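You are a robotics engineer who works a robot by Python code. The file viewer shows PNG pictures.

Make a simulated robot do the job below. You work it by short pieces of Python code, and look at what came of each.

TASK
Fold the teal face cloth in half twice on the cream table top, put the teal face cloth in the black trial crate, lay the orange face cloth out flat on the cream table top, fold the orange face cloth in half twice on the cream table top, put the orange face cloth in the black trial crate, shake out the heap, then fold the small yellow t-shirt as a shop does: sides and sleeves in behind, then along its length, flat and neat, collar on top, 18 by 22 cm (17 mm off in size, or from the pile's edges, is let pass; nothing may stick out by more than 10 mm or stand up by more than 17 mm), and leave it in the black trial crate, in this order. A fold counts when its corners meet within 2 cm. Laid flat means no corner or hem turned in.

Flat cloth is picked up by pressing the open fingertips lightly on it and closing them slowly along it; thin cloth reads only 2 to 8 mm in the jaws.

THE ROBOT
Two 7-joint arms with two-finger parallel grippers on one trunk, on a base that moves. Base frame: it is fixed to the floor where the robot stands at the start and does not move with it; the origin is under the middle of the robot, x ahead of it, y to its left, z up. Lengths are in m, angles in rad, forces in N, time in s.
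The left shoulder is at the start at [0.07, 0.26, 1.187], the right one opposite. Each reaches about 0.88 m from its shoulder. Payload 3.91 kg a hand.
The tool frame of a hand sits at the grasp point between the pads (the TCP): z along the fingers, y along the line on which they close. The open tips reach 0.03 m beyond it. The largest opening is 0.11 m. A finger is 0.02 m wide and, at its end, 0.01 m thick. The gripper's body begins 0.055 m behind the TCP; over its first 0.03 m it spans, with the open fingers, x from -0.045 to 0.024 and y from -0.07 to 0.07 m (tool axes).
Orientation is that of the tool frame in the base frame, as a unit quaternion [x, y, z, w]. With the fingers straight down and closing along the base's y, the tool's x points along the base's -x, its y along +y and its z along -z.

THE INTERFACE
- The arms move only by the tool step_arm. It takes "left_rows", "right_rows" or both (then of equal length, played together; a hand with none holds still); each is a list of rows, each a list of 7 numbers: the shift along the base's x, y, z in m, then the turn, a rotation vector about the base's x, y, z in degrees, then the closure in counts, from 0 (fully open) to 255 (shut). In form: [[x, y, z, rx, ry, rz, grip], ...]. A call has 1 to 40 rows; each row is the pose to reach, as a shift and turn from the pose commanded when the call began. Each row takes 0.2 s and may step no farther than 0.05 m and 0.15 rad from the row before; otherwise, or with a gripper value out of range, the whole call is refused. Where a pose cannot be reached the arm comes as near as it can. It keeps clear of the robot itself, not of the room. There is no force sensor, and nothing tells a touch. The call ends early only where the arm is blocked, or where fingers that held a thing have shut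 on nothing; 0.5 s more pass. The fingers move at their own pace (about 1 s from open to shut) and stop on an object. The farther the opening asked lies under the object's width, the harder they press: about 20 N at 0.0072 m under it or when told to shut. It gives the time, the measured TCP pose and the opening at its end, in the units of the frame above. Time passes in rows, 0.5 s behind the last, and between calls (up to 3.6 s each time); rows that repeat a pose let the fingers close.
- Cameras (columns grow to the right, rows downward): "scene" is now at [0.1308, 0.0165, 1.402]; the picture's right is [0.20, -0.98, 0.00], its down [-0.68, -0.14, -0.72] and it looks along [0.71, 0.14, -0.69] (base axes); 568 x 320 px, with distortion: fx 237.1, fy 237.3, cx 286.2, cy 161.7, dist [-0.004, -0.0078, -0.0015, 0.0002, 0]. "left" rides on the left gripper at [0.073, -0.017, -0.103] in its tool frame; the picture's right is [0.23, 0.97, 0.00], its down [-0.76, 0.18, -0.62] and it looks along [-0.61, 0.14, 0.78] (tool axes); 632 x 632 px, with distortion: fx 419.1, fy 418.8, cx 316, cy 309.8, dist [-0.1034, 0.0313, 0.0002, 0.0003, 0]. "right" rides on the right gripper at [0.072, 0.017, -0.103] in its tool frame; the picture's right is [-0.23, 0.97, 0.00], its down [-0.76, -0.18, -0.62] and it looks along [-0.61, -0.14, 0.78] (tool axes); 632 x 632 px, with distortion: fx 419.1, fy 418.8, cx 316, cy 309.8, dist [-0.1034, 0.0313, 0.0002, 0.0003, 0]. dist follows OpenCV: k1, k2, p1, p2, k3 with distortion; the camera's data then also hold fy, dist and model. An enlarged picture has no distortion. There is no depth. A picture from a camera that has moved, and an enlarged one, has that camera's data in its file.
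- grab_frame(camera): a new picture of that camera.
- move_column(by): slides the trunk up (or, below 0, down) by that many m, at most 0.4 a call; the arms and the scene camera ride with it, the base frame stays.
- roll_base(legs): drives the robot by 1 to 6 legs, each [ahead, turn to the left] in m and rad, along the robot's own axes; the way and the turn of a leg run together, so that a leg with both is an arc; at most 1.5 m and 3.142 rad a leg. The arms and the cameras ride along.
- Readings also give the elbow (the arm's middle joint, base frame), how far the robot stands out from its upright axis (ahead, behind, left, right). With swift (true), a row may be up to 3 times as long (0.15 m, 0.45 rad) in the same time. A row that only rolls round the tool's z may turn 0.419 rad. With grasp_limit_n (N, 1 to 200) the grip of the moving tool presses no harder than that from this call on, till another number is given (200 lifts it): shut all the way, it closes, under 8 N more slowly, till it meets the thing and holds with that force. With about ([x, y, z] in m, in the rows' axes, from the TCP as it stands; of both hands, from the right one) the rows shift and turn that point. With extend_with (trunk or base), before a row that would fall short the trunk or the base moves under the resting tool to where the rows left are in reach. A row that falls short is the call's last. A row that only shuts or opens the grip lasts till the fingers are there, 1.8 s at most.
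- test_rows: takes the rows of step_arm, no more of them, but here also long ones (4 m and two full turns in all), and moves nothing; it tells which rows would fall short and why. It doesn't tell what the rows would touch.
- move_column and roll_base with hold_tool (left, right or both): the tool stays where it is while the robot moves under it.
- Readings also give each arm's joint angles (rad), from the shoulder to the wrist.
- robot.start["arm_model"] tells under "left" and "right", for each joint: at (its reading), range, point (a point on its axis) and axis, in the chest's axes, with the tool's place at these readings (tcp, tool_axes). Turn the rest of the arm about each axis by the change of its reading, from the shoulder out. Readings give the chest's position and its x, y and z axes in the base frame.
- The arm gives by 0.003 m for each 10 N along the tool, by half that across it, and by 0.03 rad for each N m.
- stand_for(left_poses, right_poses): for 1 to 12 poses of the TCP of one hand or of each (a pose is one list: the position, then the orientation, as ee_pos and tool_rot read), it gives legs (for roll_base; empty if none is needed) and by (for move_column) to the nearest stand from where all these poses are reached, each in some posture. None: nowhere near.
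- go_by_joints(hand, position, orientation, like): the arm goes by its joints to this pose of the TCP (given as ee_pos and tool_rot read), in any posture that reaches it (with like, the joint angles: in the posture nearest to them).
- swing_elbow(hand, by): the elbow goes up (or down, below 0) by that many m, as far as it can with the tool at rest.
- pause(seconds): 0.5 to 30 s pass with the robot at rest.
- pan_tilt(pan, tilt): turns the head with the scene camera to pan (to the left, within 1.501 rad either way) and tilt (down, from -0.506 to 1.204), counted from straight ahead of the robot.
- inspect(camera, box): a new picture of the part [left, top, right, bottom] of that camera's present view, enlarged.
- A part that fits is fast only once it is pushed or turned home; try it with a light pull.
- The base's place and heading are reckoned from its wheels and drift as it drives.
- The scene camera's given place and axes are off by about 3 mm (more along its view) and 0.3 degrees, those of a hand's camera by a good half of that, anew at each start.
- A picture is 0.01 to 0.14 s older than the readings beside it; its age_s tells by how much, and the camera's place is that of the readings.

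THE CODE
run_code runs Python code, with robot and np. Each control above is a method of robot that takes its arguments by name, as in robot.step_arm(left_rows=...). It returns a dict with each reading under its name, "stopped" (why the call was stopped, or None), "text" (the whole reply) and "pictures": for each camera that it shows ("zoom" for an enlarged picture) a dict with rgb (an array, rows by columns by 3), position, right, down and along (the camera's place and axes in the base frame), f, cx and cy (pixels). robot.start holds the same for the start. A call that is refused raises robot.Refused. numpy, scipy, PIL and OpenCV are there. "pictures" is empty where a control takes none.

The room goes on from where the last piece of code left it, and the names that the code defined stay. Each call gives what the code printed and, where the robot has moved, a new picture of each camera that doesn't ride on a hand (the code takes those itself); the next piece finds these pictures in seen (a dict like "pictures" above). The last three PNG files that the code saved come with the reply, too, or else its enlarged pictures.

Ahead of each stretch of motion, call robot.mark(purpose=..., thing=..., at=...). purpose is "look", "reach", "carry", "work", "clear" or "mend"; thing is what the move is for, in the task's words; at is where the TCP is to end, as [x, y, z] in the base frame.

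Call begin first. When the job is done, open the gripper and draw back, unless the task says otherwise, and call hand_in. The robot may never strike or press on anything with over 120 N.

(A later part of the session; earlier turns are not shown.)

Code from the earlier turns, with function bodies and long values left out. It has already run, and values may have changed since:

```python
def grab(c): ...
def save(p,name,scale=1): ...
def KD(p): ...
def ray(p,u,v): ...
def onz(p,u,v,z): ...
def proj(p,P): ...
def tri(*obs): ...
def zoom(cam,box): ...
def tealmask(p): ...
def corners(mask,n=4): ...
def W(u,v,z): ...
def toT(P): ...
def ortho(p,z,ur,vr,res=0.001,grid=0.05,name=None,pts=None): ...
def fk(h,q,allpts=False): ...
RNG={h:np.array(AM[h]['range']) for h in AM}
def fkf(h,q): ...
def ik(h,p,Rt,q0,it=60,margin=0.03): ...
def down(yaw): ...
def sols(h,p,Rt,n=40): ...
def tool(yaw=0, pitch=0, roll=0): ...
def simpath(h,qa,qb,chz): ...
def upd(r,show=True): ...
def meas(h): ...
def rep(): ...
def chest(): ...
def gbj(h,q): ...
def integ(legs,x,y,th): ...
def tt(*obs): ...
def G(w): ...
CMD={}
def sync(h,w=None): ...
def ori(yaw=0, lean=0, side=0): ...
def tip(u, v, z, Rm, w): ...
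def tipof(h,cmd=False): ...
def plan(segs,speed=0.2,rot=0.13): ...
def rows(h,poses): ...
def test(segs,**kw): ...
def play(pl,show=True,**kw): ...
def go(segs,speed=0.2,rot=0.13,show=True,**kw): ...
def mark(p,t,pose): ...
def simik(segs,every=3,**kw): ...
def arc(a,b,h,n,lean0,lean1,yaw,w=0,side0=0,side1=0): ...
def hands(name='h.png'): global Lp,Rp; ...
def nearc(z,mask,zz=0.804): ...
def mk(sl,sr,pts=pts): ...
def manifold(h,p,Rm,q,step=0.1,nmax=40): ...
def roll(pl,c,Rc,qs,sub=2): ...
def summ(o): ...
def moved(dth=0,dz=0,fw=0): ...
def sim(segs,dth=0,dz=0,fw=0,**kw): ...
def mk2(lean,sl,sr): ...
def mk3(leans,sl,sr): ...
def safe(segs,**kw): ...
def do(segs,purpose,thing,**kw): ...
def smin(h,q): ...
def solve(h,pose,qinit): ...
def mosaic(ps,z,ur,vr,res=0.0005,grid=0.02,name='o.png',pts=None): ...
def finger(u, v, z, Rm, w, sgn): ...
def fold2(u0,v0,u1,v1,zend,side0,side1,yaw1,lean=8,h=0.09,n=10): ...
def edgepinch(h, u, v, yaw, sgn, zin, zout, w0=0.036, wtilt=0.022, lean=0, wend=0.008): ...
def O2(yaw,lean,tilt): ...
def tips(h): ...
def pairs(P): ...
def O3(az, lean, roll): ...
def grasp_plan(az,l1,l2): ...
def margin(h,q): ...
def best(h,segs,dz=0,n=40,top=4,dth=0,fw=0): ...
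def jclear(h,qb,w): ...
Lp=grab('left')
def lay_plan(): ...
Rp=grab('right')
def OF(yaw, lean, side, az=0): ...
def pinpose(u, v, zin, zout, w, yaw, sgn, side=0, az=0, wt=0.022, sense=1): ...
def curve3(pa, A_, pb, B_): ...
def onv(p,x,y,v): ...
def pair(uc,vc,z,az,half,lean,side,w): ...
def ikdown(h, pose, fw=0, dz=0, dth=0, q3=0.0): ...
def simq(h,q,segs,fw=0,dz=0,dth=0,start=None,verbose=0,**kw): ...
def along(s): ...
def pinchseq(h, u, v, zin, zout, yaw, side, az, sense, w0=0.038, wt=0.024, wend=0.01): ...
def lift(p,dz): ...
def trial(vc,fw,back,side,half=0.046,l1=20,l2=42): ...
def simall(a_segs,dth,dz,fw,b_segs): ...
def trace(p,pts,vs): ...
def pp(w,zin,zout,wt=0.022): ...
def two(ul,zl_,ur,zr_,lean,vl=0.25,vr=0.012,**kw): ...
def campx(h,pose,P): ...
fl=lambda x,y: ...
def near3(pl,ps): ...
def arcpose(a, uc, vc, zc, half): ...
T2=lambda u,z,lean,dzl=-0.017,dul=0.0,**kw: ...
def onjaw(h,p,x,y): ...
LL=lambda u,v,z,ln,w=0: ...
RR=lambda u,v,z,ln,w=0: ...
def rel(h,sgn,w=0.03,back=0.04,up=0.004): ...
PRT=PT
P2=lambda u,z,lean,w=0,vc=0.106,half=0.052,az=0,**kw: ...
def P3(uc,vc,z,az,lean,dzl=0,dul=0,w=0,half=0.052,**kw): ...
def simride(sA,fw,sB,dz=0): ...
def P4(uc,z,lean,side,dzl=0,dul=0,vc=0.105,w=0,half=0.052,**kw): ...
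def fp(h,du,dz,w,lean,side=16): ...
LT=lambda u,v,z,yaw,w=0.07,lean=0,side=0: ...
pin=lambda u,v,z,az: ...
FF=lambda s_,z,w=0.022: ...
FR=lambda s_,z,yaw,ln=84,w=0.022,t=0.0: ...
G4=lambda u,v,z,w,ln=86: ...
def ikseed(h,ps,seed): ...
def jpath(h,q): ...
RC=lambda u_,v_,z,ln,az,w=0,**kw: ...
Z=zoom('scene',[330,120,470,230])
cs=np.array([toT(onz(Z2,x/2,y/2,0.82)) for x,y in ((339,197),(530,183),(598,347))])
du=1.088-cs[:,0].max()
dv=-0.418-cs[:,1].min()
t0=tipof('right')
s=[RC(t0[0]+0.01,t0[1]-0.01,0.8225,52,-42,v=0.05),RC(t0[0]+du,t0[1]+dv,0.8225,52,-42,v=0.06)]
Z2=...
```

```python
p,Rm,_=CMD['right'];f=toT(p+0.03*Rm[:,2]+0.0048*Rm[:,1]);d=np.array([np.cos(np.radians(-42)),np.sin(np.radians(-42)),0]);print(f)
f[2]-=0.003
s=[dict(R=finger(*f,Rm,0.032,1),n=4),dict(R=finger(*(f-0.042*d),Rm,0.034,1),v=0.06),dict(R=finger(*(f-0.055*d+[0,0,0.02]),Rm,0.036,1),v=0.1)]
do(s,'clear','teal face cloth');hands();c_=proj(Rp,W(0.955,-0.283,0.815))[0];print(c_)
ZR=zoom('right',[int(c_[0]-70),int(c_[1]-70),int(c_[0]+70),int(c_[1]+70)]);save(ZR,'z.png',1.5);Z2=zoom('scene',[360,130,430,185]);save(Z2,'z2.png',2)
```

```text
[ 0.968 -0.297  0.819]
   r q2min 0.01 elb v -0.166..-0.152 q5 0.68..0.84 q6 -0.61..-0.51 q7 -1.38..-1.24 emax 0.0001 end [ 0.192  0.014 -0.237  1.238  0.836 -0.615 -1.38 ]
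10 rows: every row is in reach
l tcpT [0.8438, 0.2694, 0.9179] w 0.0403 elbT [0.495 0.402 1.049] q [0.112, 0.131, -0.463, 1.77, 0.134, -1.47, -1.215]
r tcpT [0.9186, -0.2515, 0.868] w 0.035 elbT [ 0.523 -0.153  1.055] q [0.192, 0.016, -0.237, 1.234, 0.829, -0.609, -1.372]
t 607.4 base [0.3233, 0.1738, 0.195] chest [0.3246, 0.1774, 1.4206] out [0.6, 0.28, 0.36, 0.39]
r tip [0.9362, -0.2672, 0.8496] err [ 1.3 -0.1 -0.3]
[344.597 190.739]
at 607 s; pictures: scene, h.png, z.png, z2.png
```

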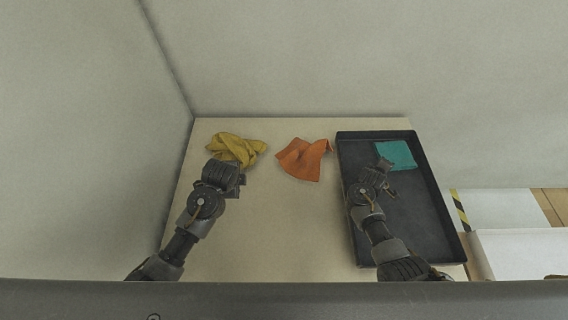

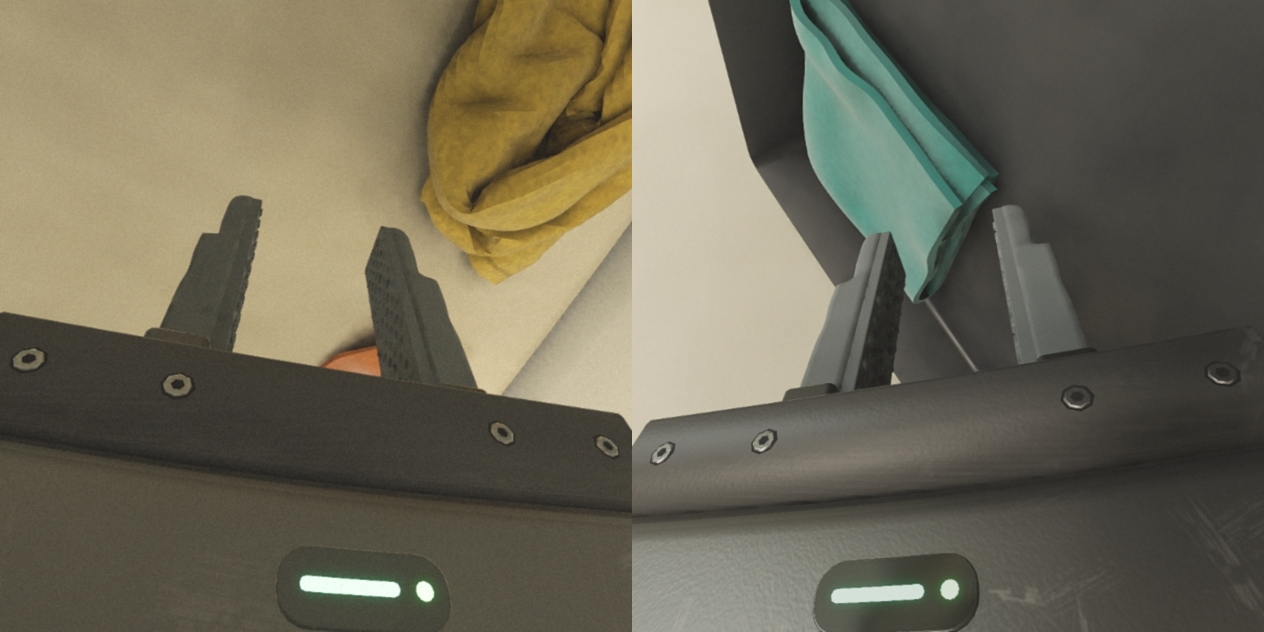

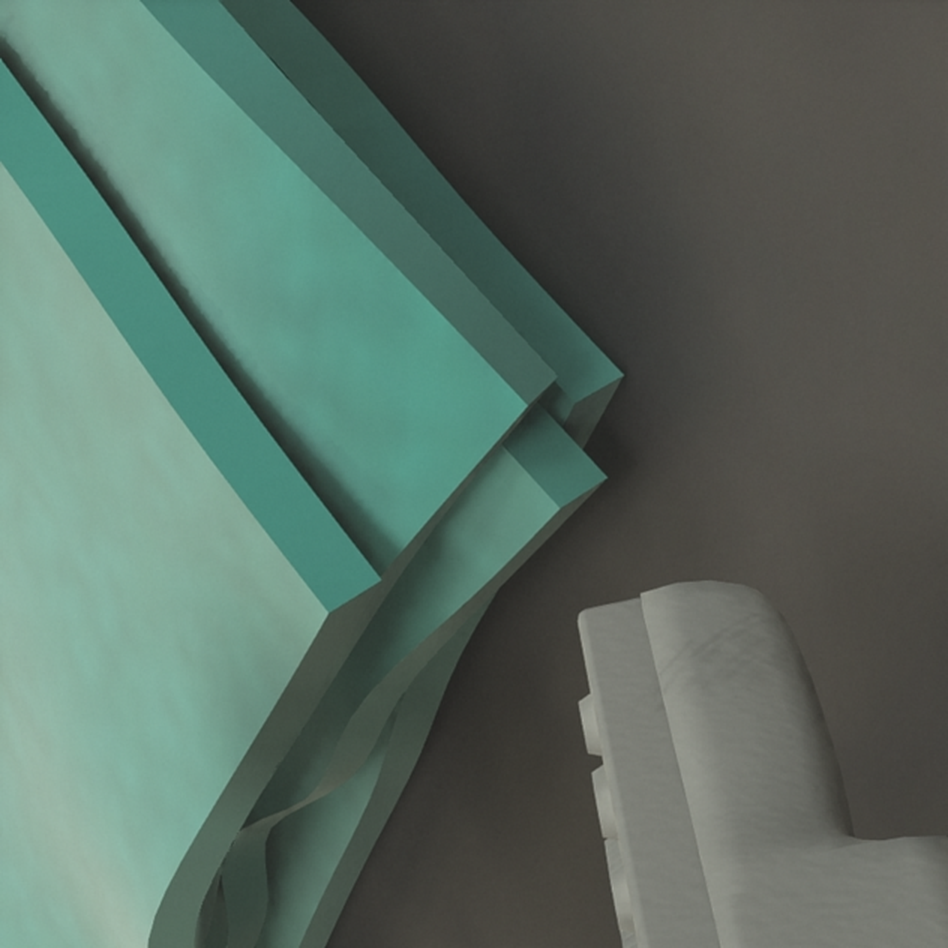

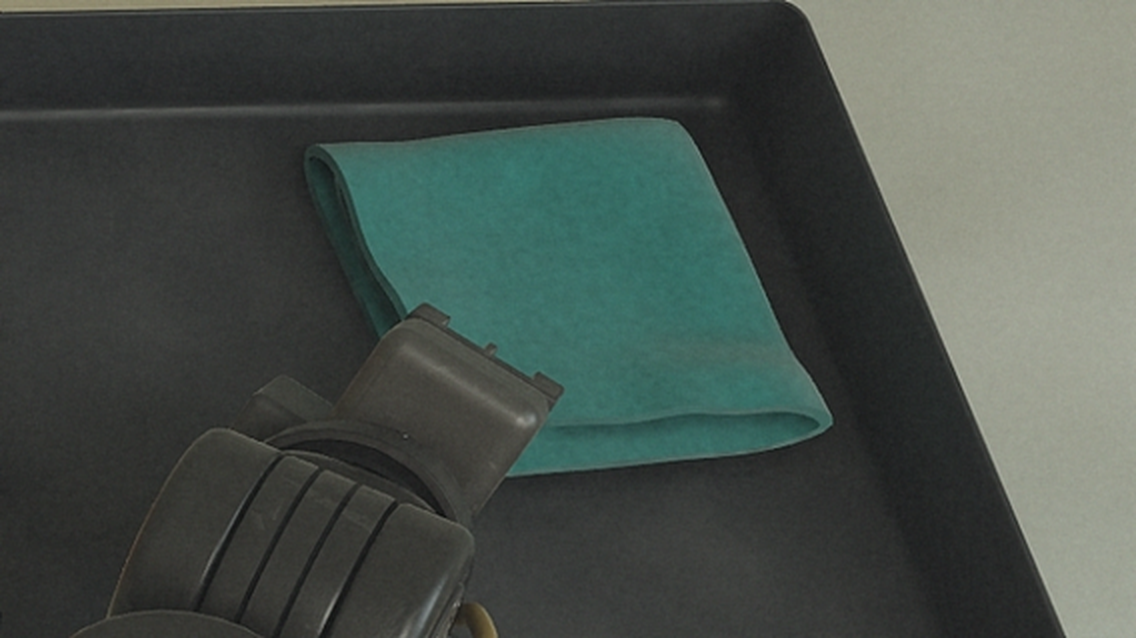

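```python
import inspect as _i
rep()
S=grab('scene'); save(S,'s.png',2)
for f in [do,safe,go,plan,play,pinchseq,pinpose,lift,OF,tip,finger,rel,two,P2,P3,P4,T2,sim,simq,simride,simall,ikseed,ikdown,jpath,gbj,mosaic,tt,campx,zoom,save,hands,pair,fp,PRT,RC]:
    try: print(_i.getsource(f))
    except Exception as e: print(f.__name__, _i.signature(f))
```

```text
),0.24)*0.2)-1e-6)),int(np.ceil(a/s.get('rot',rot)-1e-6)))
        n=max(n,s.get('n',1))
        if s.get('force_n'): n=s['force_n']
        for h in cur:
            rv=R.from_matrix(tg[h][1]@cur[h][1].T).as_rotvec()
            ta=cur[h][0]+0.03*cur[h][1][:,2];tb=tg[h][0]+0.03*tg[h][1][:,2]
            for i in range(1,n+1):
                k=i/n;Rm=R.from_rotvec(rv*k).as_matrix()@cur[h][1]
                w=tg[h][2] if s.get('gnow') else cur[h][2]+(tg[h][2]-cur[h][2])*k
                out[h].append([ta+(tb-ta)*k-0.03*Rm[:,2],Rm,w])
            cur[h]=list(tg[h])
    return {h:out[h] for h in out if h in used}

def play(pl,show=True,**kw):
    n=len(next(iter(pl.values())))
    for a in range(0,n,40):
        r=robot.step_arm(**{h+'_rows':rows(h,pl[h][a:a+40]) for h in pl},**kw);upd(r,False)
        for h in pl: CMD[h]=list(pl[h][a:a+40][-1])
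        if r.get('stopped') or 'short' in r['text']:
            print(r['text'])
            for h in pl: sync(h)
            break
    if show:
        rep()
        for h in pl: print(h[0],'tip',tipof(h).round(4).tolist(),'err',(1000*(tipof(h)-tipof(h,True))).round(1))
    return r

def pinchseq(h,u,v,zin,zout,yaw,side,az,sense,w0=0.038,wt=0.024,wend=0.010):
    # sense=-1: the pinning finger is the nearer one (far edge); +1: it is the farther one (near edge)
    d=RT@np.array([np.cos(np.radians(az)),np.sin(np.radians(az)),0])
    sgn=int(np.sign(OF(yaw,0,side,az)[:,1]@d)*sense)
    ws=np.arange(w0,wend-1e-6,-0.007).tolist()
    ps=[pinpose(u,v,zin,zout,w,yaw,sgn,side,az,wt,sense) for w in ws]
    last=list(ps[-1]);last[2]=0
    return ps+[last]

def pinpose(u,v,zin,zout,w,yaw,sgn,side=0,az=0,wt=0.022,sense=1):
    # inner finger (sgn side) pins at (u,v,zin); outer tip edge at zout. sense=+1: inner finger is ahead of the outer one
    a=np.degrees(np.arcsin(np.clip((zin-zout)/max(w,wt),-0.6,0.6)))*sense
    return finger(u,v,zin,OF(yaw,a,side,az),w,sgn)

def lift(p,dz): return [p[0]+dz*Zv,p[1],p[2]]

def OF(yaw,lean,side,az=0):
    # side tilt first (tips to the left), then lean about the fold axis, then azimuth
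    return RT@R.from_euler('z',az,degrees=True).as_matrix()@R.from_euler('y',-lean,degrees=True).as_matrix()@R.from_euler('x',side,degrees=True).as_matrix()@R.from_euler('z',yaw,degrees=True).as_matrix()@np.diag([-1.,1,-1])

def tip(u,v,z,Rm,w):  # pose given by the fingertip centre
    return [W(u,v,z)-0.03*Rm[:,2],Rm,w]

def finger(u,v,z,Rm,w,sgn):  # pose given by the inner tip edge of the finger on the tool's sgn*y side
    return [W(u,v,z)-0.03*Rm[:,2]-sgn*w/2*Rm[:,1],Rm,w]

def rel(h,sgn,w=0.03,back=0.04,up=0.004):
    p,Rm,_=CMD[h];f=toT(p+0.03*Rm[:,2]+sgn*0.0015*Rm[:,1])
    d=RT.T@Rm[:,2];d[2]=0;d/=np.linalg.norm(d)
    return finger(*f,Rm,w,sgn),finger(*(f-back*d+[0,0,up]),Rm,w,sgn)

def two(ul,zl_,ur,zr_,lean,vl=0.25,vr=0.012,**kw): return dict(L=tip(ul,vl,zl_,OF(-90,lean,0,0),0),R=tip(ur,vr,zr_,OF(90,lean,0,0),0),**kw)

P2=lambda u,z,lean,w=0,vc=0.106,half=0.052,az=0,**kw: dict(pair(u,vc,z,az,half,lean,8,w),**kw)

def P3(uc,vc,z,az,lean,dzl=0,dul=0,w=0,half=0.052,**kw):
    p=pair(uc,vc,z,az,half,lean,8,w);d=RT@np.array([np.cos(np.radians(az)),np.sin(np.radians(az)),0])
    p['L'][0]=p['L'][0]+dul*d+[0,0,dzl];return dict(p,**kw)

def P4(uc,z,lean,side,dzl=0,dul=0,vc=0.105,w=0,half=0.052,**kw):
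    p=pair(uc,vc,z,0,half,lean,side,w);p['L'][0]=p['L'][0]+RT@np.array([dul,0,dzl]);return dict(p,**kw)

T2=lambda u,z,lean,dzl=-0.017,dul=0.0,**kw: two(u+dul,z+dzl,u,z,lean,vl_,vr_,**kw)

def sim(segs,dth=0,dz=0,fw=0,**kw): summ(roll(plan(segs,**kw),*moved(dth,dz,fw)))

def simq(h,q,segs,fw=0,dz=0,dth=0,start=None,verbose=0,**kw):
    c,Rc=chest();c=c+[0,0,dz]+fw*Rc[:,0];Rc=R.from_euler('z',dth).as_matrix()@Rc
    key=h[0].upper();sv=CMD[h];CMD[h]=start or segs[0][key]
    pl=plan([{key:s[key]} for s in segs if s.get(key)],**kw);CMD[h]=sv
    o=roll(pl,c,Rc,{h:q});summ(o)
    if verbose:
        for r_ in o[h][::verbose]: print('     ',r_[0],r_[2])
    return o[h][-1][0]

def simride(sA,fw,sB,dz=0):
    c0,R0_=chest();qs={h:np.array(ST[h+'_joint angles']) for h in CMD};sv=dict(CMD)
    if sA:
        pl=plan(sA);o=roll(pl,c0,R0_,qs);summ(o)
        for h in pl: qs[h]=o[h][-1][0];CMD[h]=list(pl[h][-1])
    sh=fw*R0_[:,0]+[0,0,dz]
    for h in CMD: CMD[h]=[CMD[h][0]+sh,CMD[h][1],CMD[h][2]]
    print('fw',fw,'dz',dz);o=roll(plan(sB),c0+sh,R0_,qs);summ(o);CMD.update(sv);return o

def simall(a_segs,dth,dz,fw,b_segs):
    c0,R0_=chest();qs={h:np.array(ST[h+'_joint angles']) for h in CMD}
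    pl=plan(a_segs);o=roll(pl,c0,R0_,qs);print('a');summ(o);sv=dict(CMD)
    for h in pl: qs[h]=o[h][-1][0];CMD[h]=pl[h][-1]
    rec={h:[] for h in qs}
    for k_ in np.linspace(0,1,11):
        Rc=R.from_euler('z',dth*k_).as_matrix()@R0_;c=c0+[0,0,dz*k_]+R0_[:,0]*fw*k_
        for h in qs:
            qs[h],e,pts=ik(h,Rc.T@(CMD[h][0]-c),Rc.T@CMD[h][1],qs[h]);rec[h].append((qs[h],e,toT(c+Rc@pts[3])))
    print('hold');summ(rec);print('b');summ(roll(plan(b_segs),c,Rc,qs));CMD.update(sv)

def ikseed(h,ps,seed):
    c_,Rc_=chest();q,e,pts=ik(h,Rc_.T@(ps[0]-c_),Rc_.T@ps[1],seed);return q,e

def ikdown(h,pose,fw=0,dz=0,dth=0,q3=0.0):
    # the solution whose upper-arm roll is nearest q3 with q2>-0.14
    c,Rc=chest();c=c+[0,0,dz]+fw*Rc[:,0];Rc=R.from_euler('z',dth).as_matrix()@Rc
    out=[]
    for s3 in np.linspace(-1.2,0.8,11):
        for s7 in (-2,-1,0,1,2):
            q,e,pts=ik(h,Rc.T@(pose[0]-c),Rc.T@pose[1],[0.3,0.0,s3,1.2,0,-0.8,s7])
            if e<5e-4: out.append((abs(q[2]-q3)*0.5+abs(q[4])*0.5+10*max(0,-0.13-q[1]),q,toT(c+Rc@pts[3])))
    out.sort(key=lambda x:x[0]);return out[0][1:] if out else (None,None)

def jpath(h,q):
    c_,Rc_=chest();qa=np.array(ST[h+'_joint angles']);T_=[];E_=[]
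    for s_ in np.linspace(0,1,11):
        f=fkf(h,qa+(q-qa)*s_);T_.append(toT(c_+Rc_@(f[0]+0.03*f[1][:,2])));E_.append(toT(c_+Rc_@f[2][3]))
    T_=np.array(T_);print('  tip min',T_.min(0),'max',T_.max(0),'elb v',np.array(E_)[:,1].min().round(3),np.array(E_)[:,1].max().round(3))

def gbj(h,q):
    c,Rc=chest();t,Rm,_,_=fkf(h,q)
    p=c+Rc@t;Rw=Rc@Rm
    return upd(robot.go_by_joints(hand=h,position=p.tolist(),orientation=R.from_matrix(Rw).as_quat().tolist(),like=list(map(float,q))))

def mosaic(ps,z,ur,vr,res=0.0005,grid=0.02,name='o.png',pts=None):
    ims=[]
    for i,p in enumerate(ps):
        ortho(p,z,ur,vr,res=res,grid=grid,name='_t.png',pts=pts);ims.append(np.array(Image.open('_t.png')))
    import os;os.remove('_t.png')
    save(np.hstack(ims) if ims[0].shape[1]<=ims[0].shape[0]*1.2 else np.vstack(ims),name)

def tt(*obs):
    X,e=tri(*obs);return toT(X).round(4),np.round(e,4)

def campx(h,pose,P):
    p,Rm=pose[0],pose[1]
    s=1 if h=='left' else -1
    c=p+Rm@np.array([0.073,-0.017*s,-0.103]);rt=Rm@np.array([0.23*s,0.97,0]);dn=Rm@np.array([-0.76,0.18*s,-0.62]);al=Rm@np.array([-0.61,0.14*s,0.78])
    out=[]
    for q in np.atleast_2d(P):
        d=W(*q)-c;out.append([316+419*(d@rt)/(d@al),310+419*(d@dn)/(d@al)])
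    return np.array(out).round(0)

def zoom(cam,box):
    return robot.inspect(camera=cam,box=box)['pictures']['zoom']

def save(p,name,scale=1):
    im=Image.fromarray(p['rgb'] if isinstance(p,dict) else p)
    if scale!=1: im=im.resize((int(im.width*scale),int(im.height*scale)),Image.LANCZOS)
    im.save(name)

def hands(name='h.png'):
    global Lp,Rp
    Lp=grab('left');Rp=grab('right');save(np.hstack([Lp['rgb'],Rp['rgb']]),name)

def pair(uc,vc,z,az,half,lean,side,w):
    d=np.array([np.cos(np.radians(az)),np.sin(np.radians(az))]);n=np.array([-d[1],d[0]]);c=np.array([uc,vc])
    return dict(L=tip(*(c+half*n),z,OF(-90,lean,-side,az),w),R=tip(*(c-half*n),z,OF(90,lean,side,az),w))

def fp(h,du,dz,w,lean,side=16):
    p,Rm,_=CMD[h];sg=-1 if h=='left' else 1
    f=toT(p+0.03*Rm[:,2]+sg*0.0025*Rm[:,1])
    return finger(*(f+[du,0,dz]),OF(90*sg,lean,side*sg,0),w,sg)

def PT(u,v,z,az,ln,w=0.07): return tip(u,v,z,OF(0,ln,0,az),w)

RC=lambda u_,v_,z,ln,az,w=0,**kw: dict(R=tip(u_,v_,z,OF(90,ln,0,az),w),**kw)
at 607 s; pictures: s.png
```

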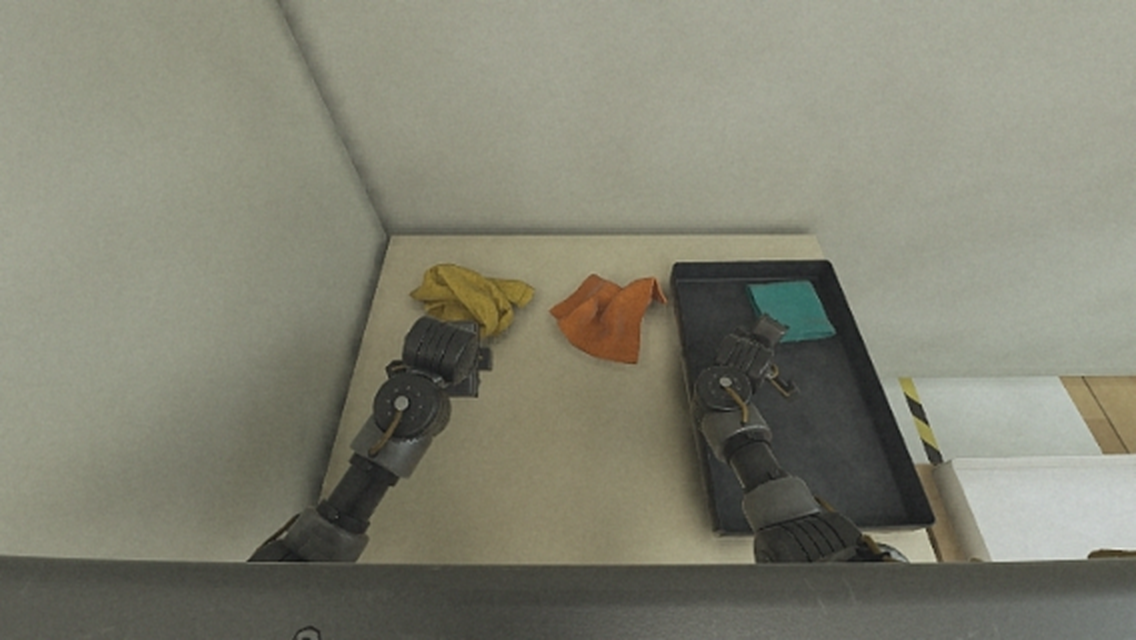

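```python
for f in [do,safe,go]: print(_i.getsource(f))
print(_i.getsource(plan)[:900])
rep()
Z1=zoom('scene',[265,120,345,200]); save(Z1,'z1.png',1.5 if Z1['rgb'].shape[1]<700 else 1)
print(Z1['rgb'].shape)
Z2=zoom('scene',[195,115,280,185]); save(Z2,'z2.png',1.5 if Z2['rgb'].shape[1]<700 else 1)
hands()
```

```text
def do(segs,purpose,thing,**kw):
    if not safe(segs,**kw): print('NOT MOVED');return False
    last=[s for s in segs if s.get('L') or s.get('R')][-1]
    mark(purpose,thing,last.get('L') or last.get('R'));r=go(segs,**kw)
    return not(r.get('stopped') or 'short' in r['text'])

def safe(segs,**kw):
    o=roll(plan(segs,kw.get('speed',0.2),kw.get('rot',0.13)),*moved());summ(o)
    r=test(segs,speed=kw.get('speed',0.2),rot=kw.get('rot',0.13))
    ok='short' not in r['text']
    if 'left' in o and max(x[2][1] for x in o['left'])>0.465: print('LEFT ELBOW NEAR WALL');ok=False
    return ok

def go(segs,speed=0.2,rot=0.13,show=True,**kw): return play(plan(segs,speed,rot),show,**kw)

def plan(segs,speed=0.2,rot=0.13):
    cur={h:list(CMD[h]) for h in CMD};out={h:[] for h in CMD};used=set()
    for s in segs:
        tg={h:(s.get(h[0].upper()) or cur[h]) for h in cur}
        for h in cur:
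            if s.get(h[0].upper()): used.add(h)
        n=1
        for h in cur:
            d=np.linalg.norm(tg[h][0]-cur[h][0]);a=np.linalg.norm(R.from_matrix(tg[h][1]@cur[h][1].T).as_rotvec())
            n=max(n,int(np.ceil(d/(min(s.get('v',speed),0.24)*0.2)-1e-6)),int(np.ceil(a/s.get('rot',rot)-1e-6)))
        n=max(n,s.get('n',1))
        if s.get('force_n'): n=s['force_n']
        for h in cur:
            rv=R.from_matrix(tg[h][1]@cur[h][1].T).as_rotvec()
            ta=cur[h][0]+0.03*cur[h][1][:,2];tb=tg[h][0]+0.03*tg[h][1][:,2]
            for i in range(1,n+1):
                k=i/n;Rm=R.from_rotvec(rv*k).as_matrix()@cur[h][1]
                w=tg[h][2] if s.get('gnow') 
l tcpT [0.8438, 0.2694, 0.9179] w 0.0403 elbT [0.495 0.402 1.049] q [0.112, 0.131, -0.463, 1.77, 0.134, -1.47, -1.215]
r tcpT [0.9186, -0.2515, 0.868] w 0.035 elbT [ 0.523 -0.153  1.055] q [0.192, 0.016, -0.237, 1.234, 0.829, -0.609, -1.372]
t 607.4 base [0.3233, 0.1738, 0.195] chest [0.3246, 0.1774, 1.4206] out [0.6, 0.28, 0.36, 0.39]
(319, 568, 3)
at 607 s; pictures: z1.png, z2.png, h.png
```

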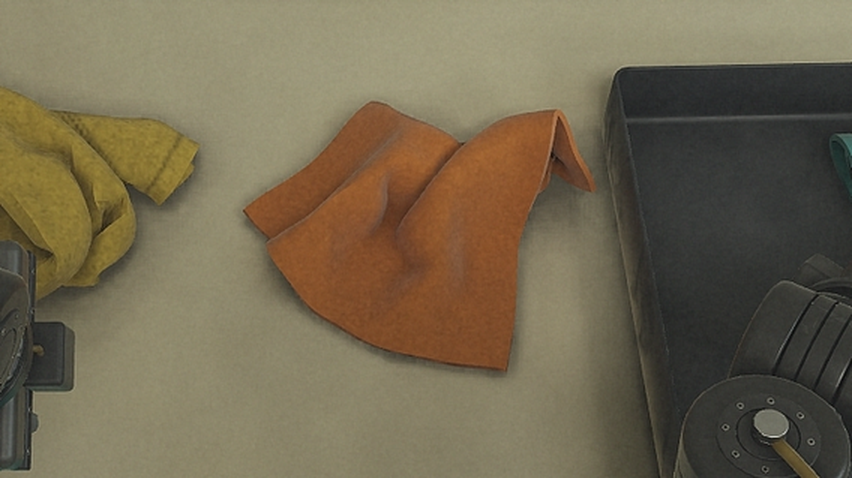

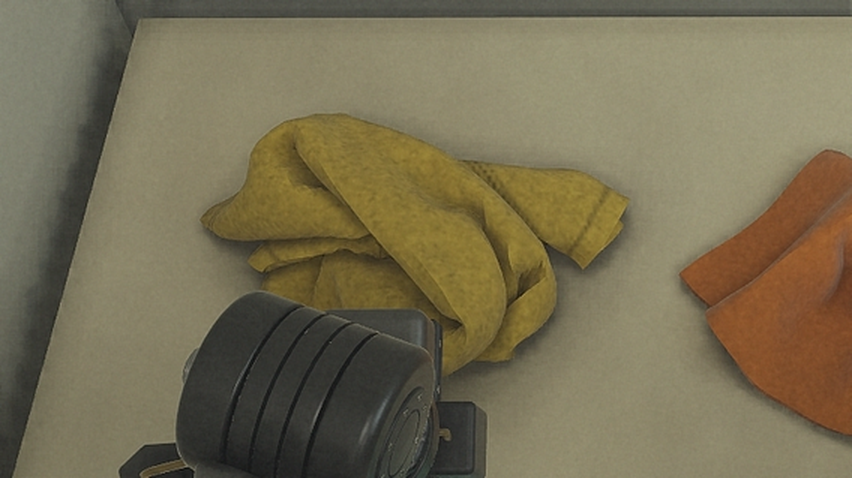

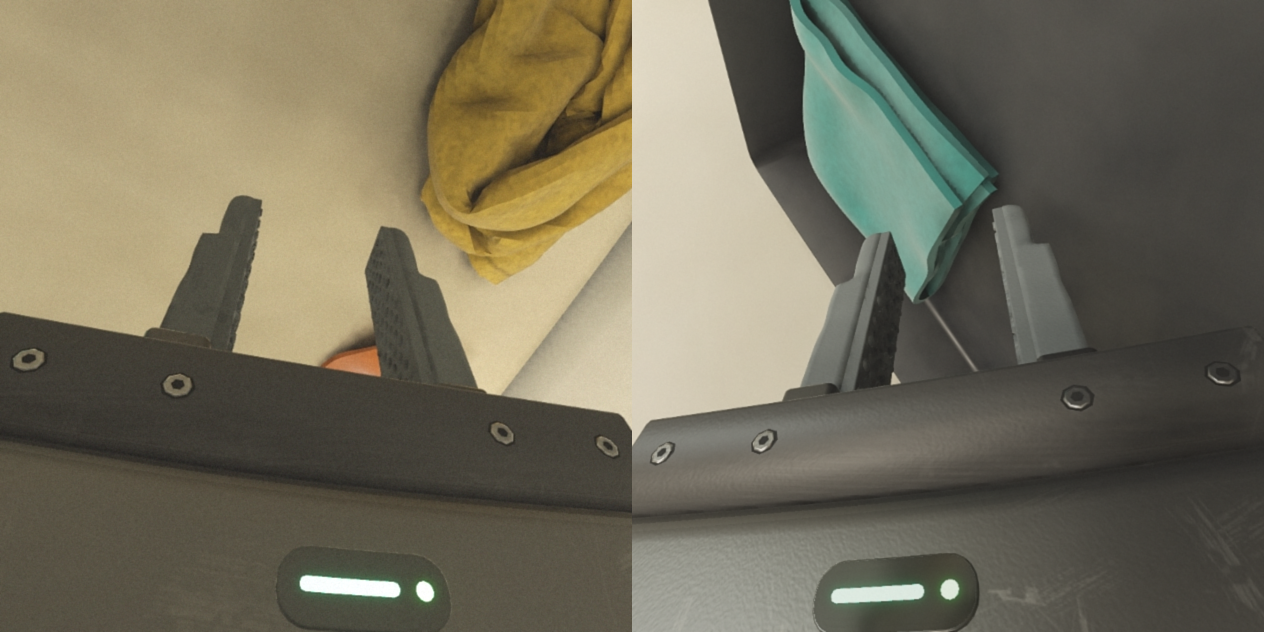

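```python
k=1/1.5
for nm,px in dict(nc=(507,371),re=(514,300),ne=(450,363),ne2=(390,351),lc=(244,210),le=(270,238),lf=(310,165)).items():
    print(nm,toT(onz(Z1,px[0]*k,px[1]*k,0.804)).round(4))
nc=np.array([0.905,-0.017]);az=38;d=np.array([np.cos(np.radians(az)),np.sin(np.radians(az))])
pin=nc+0.024*d
for yaw in (90,-90):
    ps=pinchseq('right',*pin,0.8036,0.8012,yaw,0,az,1)
    segs=[dict(R=tip(0.905,-0.235,0.915,OF(90,42,0,-30),0.038)),dict(R=tip(0.90,-0.10,0.915,OF(90,20,0,5),0.038)),dict(R=lift(ps[0],0.05)),dict(R=ps[0])]+[dict(R=p) for p in ps[1:]]
    if yaw==90: sim(segs)
    print(yaw,ikdown('right',ps[0]))
```

```text
nc [ 0.901 -0.023  0.804]
re [ 0.954 -0.032  0.804]
ne [0.907 0.014 0.804]
ne2 [0.916 0.052 0.804]
lc [1.028 0.149 0.804]
le [1.005 0.131 0.804]
lf [1.066 0.103 0.804]
   r q2min -0.19 elb v -0.178..-0.077 q5 0.23..0.88 q6 -1.57..-0.76 q7 -2.24..-1.49 emax 0.0001 end [ 0.443 -0.193 -0.17   0.952  0.233 -1.326 -2.239]
90 (array([ 0.428, -0.131, -0.22 ,  0.995, -0.001, -1.383, -1.989]), array([ 0.605, -0.098,  1.093]))
-90 (array([ 0.43 , -0.122, -0.224,  0.995, -0.055, -1.383,  1.207]), array([ 0.605, -0.101,  1.093]))
at 607 s; pictures: none, as the robot has not moved
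```

```python
az=38
segs=[dict(R=tip(0.905,-0.235,0.90,OF(90,44,0,-30),0.038)),dict(R=tip(0.895,-0.12,0.90,OF(90,27,0,5),0.038)),dict(R=tip(0.895,-0.025,0.845,OF(90,10,0,az),0.038))]
do(segs,'reach','orange face cloth')
hands()
ZS=zoom('scene',[365,130,425,180]);save(ZS,'zs.png',1.5)
```

```text
r q2min -0.12 elb v -0.178..-0.103 q5 -0.08..0.82 q6 -1.49..-0.79 q7 -2.01..-1.50 emax 0.0002 end [ 0.291 -0.124 -0.133  1.335 -0.077 -1.489 -2.009]
13 rows: every row is in reach
l tcpT [0.8437, 0.2692, 0.918] w 0.0403 elbT [0.495 0.402 1.049] q [0.112, 0.131, -0.463, 1.77, 0.134, -1.47, -1.215]
r tcpT [0.8912, -0.0289, 0.8748] w 0.0381 elbT [ 0.559 -0.105  1.07 ] q [0.293, -0.12, -0.115, 1.335, -0.154, -1.485, -1.948]
t 610.6 base [0.3233, 0.1738, 0.195] chest [0.3243, 0.177, 1.4206] out [0.59, 0.28, 0.36, 0.32]
r tip [0.8953, -0.0255, 0.8453] err [ 0.3 -0.5  0.3]
at 611 s; pictures: scene, h.png, zs.png
```

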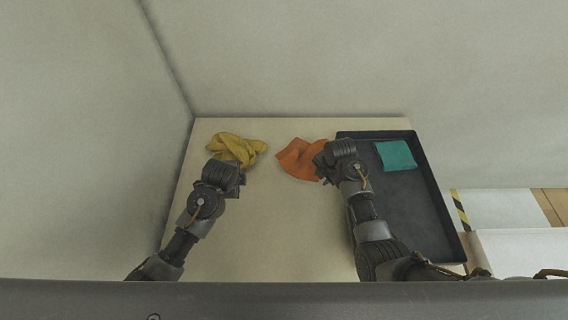

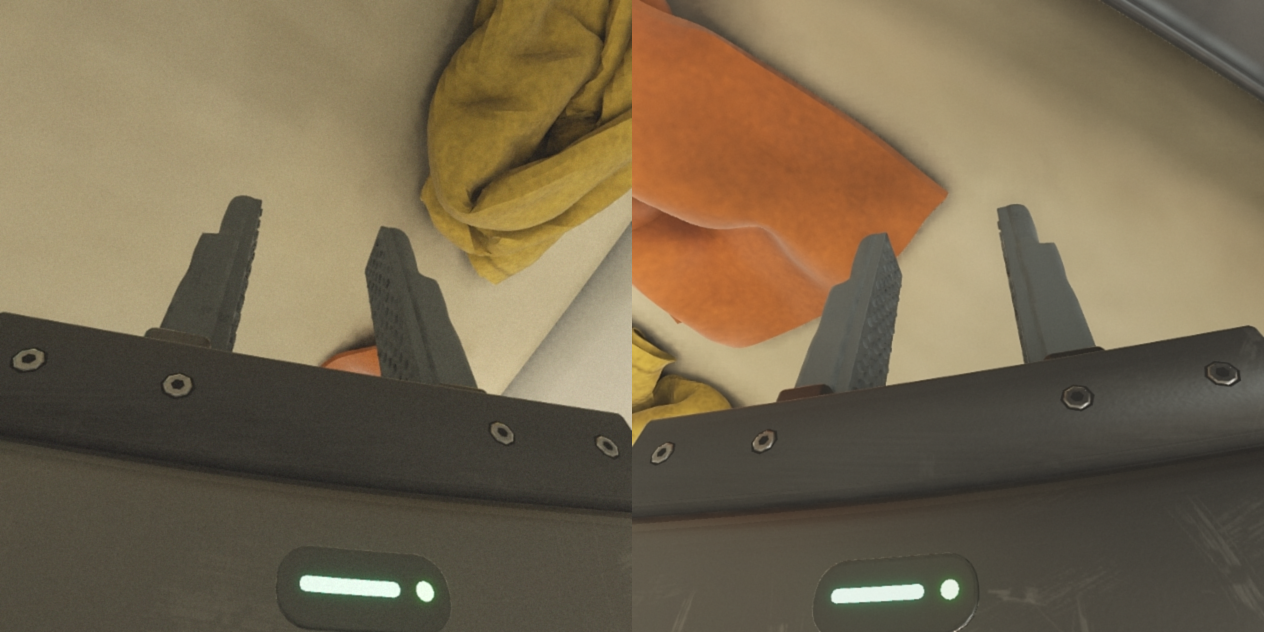

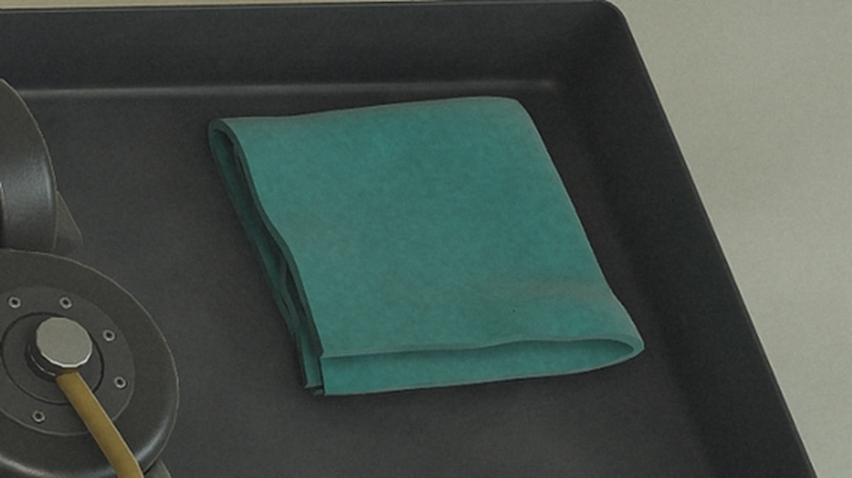

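```python
ZS2=zoom('scene',[380,162,396,175]);save(ZS2,'zs.png',1.5)
for nm,px,z in [('B',(329,612),0.818),('T',(527,405),0.8145),("T'",(558,506),0.811),("B'",(624,376),0.804)]:
    print(nm,toT(onz(ZR,px[0]*k,px[1]*k,z)).round(4))
print(tt((ZR,329*k,612*k),(ZS,322*k,357*k)))
print(tt((ZR,558*k,506*k),(ZS,324*k,392*k)),tt((ZR,527*k,405*k),(ZS,304*k,386*k)),tt((ZR,527*k,405*k),(ZS,324*k,392*k)),tt((ZR,558*k,506*k),(ZS,304*k,386*k)))
save(ZR,'zr.png',1.5)
print('orange',toT(onz(Rp,947-632,192,0.804)),toT(onz(Rp,890-632,140,0.804)),toT(onz(Rp,903-632,248,0.804)),tt((Rp,947-632,192),(Z1,507*k,371*k)))
```

```text
B [ 0.975 -0.285  0.818]
T [ 0.946 -0.284  0.815]
T' [ 0.954 -0.279  0.811]
B' [ 0.95  -0.283  0.804]
(array([ 0.946, -0.278,  0.834]), array([0.001, 0.001]))
(array([ 0.932, -0.276,  0.828]), array([0.002, 0.002])) (array([ 0.946, -0.281,  0.812]), array([0.003, 0.003])) (array([ 0.937, -0.281,  0.821]), array([0., 0.])) (array([ 0.941, -0.275,  0.819]), array([0.001, 0.001]))
orange [ 0.903 -0.022  0.804] [ 0.934 -0.031  0.804] [0.91  0.016 0.804] (array([ 0.902, -0.022,  0.803]), array([0.001, 0.001]))
at 611 s; pictures: zs.png, zr.png
```

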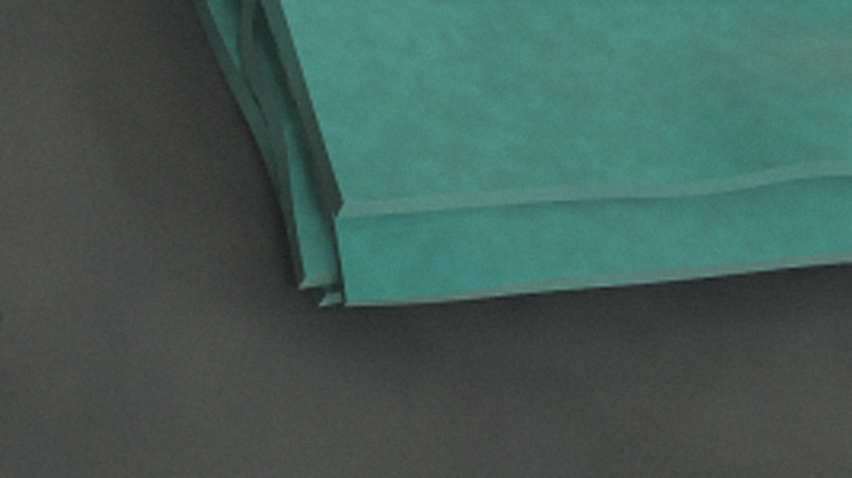

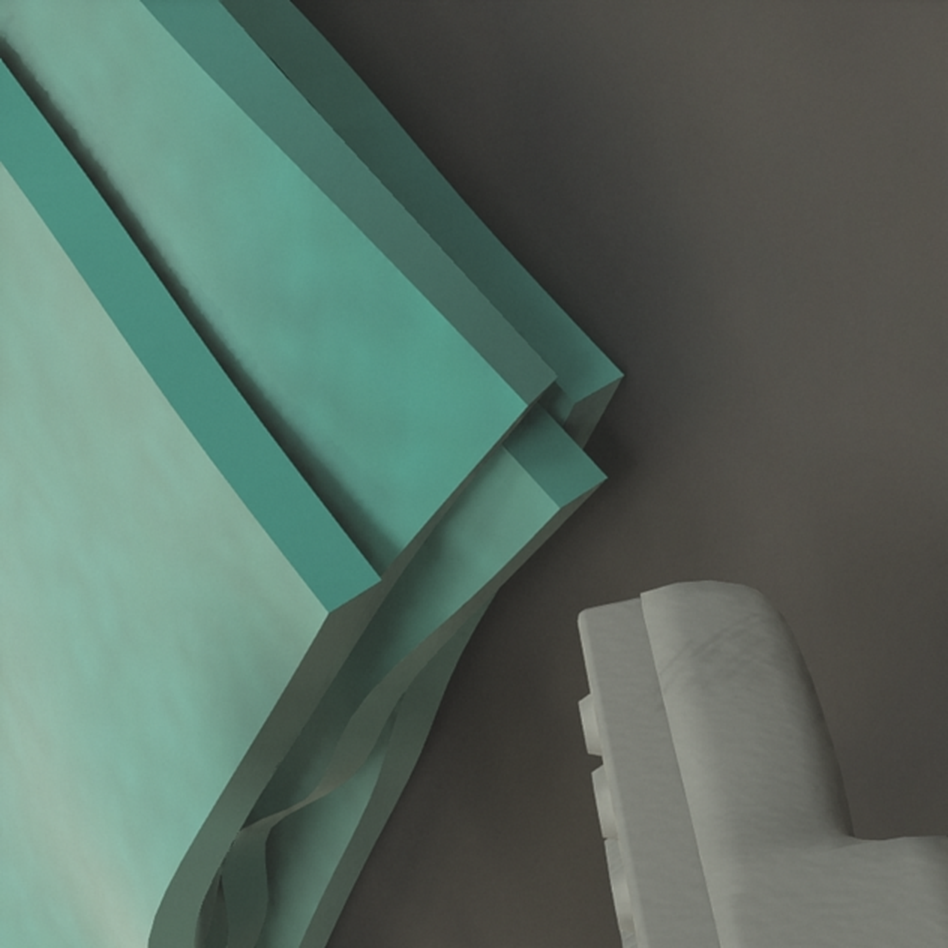

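```python
obs={'top':((329,612),(344,203)),'top_b':((381,578),(336,216)),'L3':((527,405),(345,303)),'L2':((558,506),(305,278)),'L2_b':((607,478),(300,290)),'bot':((575,403),(326,294)),'bot_b':((624,376),(320,307))}
PP={}
for nm,(a,b) in obs.items():
    PP[nm],e=tt((ZR,a[0]*k,a[1]*k),(ZS2,b[0]*k,b[1]*k));print(nm,(PP[nm]*1000).round(1),e*1000)
print(ZR['position'],ZS2['position'],toT(ZR['position']),toT(ZS2['position']))
```

```text
top [ 948.6 -279.2  833.1] [0.1 0.1]
top_b [ 948.7 -279.4  828.6] [0. 0.]
L3 [ 935.4 -280.5  821.8] [0.3 0.3]
L2 [ 941.8 -276.   819.5] [0.3 0.3]
L2_b [ 941.5 -276.1  815.8] [0.1 0.1]
bot [ 941.3 -281.   814.7] [0.1 0.1]
bot_b [ 940.8 -280.9  811. ] [0. 0.]
[ 0.835 -0.077  0.918] [0.442 0.2   1.618] [ 0.802 -0.244  0.918] [0.473 0.107 1.618]
at 611 s; pictures: none, as the robot has not moved
```

```python
nc=np.array([0.9025,-0.022]);az=33;d=np.array([np.cos(np.radians(az)),np.sin(np.radians(az))])
pin=nc+0.024*d
ps=pinchseq('right',*pin,0.8036,0.8012,90,0,az,1)
segs=[dict(R=lift(ps[0],0.012),v=0.12),dict(R=ps[0],v=0.04)]+[dict(R=p,n=1) for p in ps[1:-1]]+[dict(R=ps[-1],n=3)]
do(segs,'reach','orange face cloth')
hands()
```

```text
r q2min -0.12 elb v -0.108..-0.101 q5 -0.10..-0.06 q6 -1.46..-1.34 q7 -1.89..-1.85 emax 0.0002 end [ 0.437 -0.124 -0.215  0.984 -0.058 -1.342 -1.852]
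11 rows: every row is in reach
l tcpT [0.8438, 0.2695, 0.9179] w 0.0403 elbT [0.495 0.402 1.049] q [0.112, 0.131, -0.463, 1.772, 0.134, -1.47, -1.215]
r tcpT [0.9171, -0.0136, 0.8334] w 0.0028 elbT [ 0.607 -0.097  1.094] q [0.433, -0.133, -0.204, 0.99, -0.014, -1.34, -1.901]
t 614.1 base [0.3234, 0.1738, 0.195] chest [0.3245, 0.1775, 1.4204] out [0.62, 0.28, 0.36, 0.32]
r tip [0.9197, -0.0118, 0.8036] err [ 1.3 -0.2  0.5]
at 614 s; pictures: scene, h.png
```

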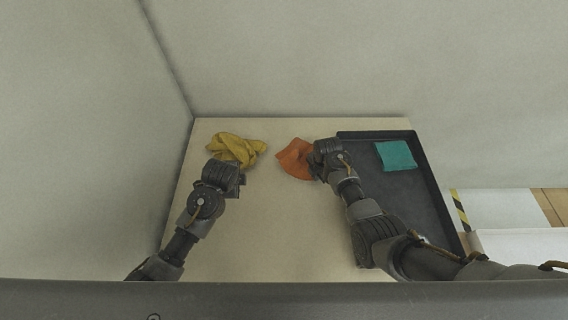

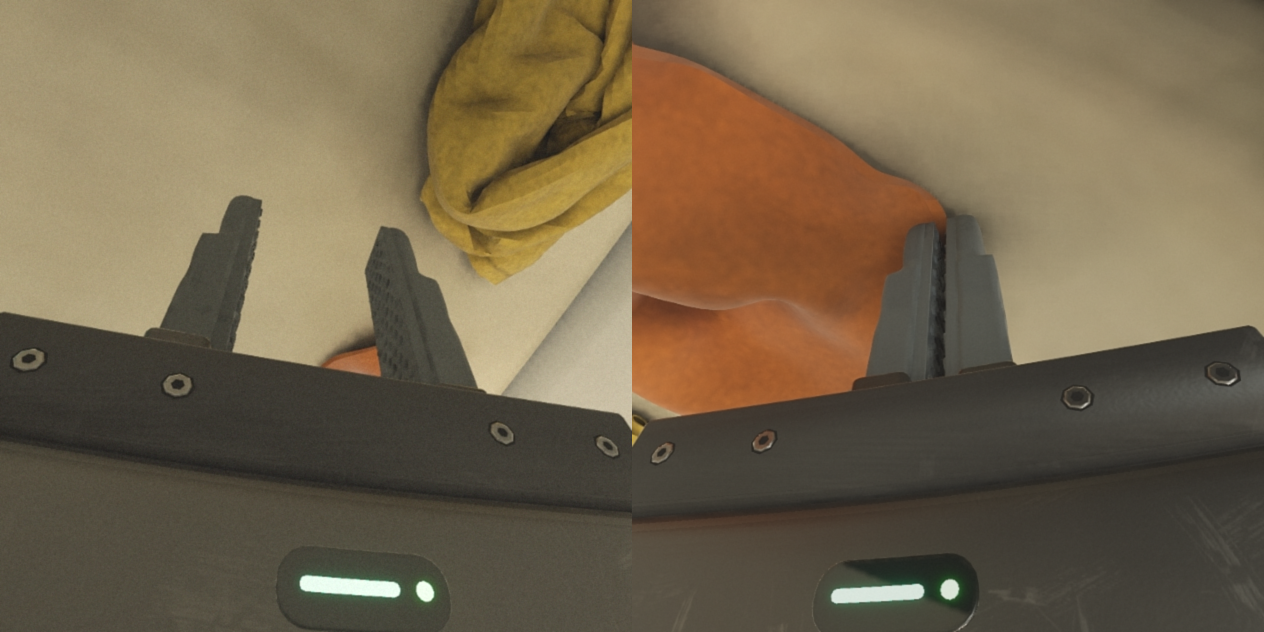

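```python
for azl in (-50,-75):
    segs=[dict(R=tip(0.905,-0.012,0.815,OF(90,8,0,33),0),L=tip(0.852,0.265,0.885,OF(-90,20,0,-8),0.038),v=0.1),dict(R=tip(0.745,-0.025,0.82,OF(90,10,0,33),0),L=tip(0.85,0.18,0.855,OF(-90,8,0,azl),0.038),v=0.15)]
    sim(segs)
    print(ikdown('left',pinchseq('left',0.86,0.13,0.8036,0.8012,-90,0,azl,1)[0]))
print(RNG)
```

```text
l q2min -0.14 elb v 0.306..0.388 q5 -0.34..0.07 q6 -1.58..-1.47 q7 -1.85..-1.30 emax 0.0001 end [ 0.231 -0.142 -0.222  1.437 -0.34  -1.581 -1.85 ]
   r q2min -0.13 elb v -0.134..-0.099 q5 -0.02..0.00 q6 -1.49..-1.37 q7 -1.90..-1.86 emax 0.0000 end [-0.096 -0.023 -0.3    1.74   0.001 -1.488 -1.864]
(array([ 0.337, -0.13 , -0.411,  1.133, -0.332, -1.427, -1.675]), array([0.576, 0.305, 1.077]))
   l q2min -0.18 elb v 0.295..0.388 q5 -0.56..0.07 q6 -1.61..-1.47 q7 -2.17..-1.30 emax 0.0001 end [ 0.265 -0.183 -0.093  1.378 -0.563 -1.614 -2.174]
   r q2min -0.13 elb v -0.134..-0.099 q5 -0.02..0.00 q6 -1.49..-1.37 q7 -1.90..-1.86 emax 0.0000 end [-0.096 -0.023 -0.301  1.74   0.001 -1.488 -1.864]
(array([ 0.376, -0.131, -0.363,  1.074, -0.449, -1.417, -2.041]), array([0.589, 0.306, 1.084]))
{'left': array([[-1.152,  2.967],
       [-0.401,  2.566],
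       [-2.566,  2.566],
       [ 0.035,  2.513],
       [-1.466,  1.466],
       [-2.007,  2.007],
       [-3.002,  3.002]]), 'right': array([[-1.152,  2.967],
       [-0.401,  2.566],
       [-2.566,  2.566],
       [ 0.035,  2.513],
       [-1.466,  1.466],
       [-2.007,  2.007],
       [-3.002,  3.002]])}
at 614 s; pictures: none, as the robot has not moved
```

```python
segs=[dict(R=tip(0.905,-0.012,0.815,OF(90,8,0,33),0),L=tip(0.852,0.265,0.885,OF(-90,22,0,-8),0.038),v=0.1),dict(R=tip(0.745,-0.025,0.82,OF(90,10,0,33),0),L=tip(0.86,0.19,0.85,OF(-90,14,0,-50),0.038),v=0.15)]
do(segs,'work','orange face cloth')
hands()
Z1=zoom('scene',[245,140,345,230]); save(Z1,'z1.png',1.5)
```

```text
l q2min -0.15 elb v 0.306..0.392 q5 -0.42..0.08 q6 -1.48..-1.44 q7 -1.88..-1.29 emax 0.0001 end [ 0.199 -0.151 -0.108  1.453 -0.425 -1.48  -1.883]
   r q2min -0.13 elb v -0.134..-0.099 q5 -0.02..0.00 q6 -1.49..-1.37 q7 -1.90..-1.86 emax 0.0000 end [-0.096 -0.023 -0.3    1.74   0.001 -1.488 -1.864]
8 rows: every row is in reach
l tcpT [0.8553, 0.1955, 0.8791] w 0.0375 elbT [0.53  0.308 1.06 ] q [0.199, -0.145, -0.112, 1.456, -0.454, -1.477, -1.854]
r tcpT [0.7413, -0.0284, 0.8495] w 0.0028 elbT [ 0.415 -0.135  1.041] q [-0.096, -0.021, -0.288, 1.742, -0.054, -1.485, -1.813]
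t 616.5 base [0.3234, 0.1738, 0.195] chest [0.3249, 0.1773, 1.4204] out [0.55, 0.28, 0.32, 0.32]
l tip [0.86, 0.1899, 0.85] err [ 0.  -0.1  0. ]
r tip [0.7457, -0.0256, 0.82] err [ 0.7 -0.6 -0. ]
at 617 s; pictures: scene, h.png, z1.png
```

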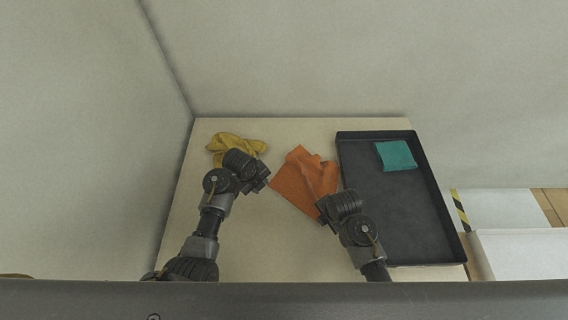

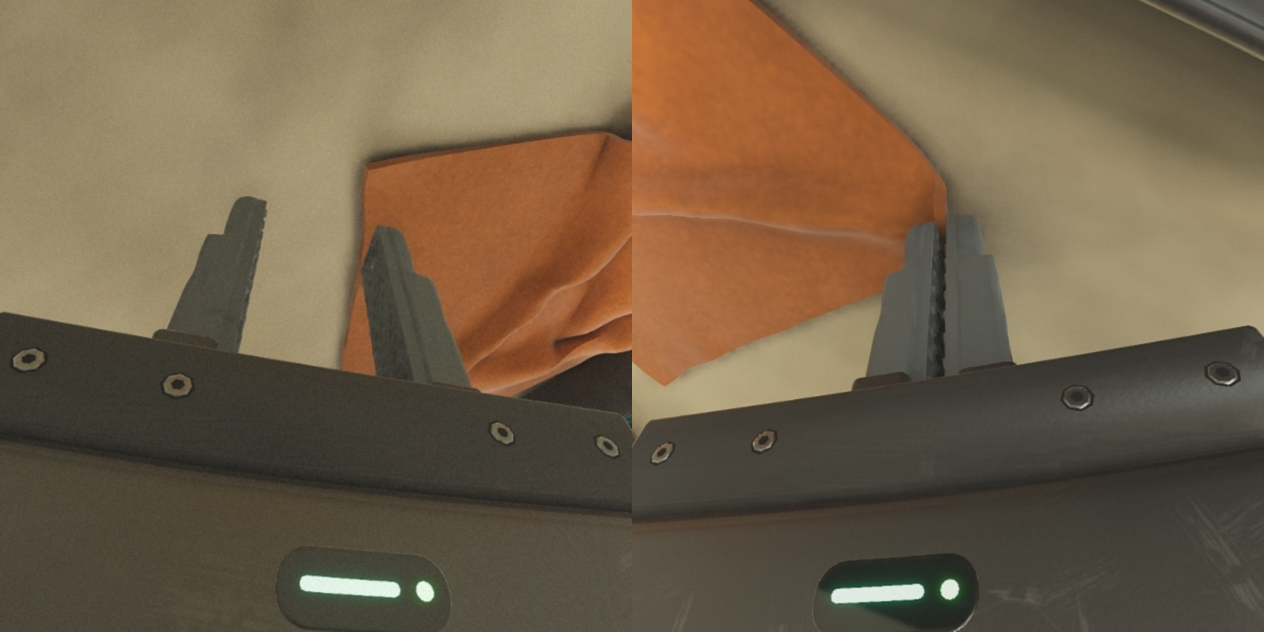

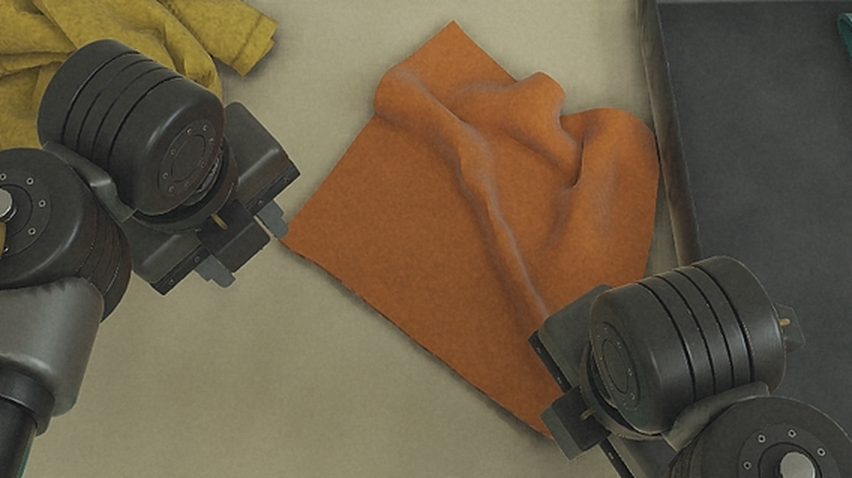

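```python
print(tt((Lp,368,168),(Z1,280*k,243*k)),tt((Lp,368,168),(Rp,667-632,385)))
for px in [(368,168),(480,152),(353,300)]: print(toT(onz(Lp,*px,0.8045)))
```

```text
(array([0.89 , 0.174, 0.801]), array([0.002, 0.002])) (array([0.89 , 0.177, 0.807]), array([0.001, 0.001]))
[0.891 0.175 0.804]
[0.939 0.144 0.804]
[0.843 0.114 0.804]
at 617 s; pictures: none, as the robot has not moved
```

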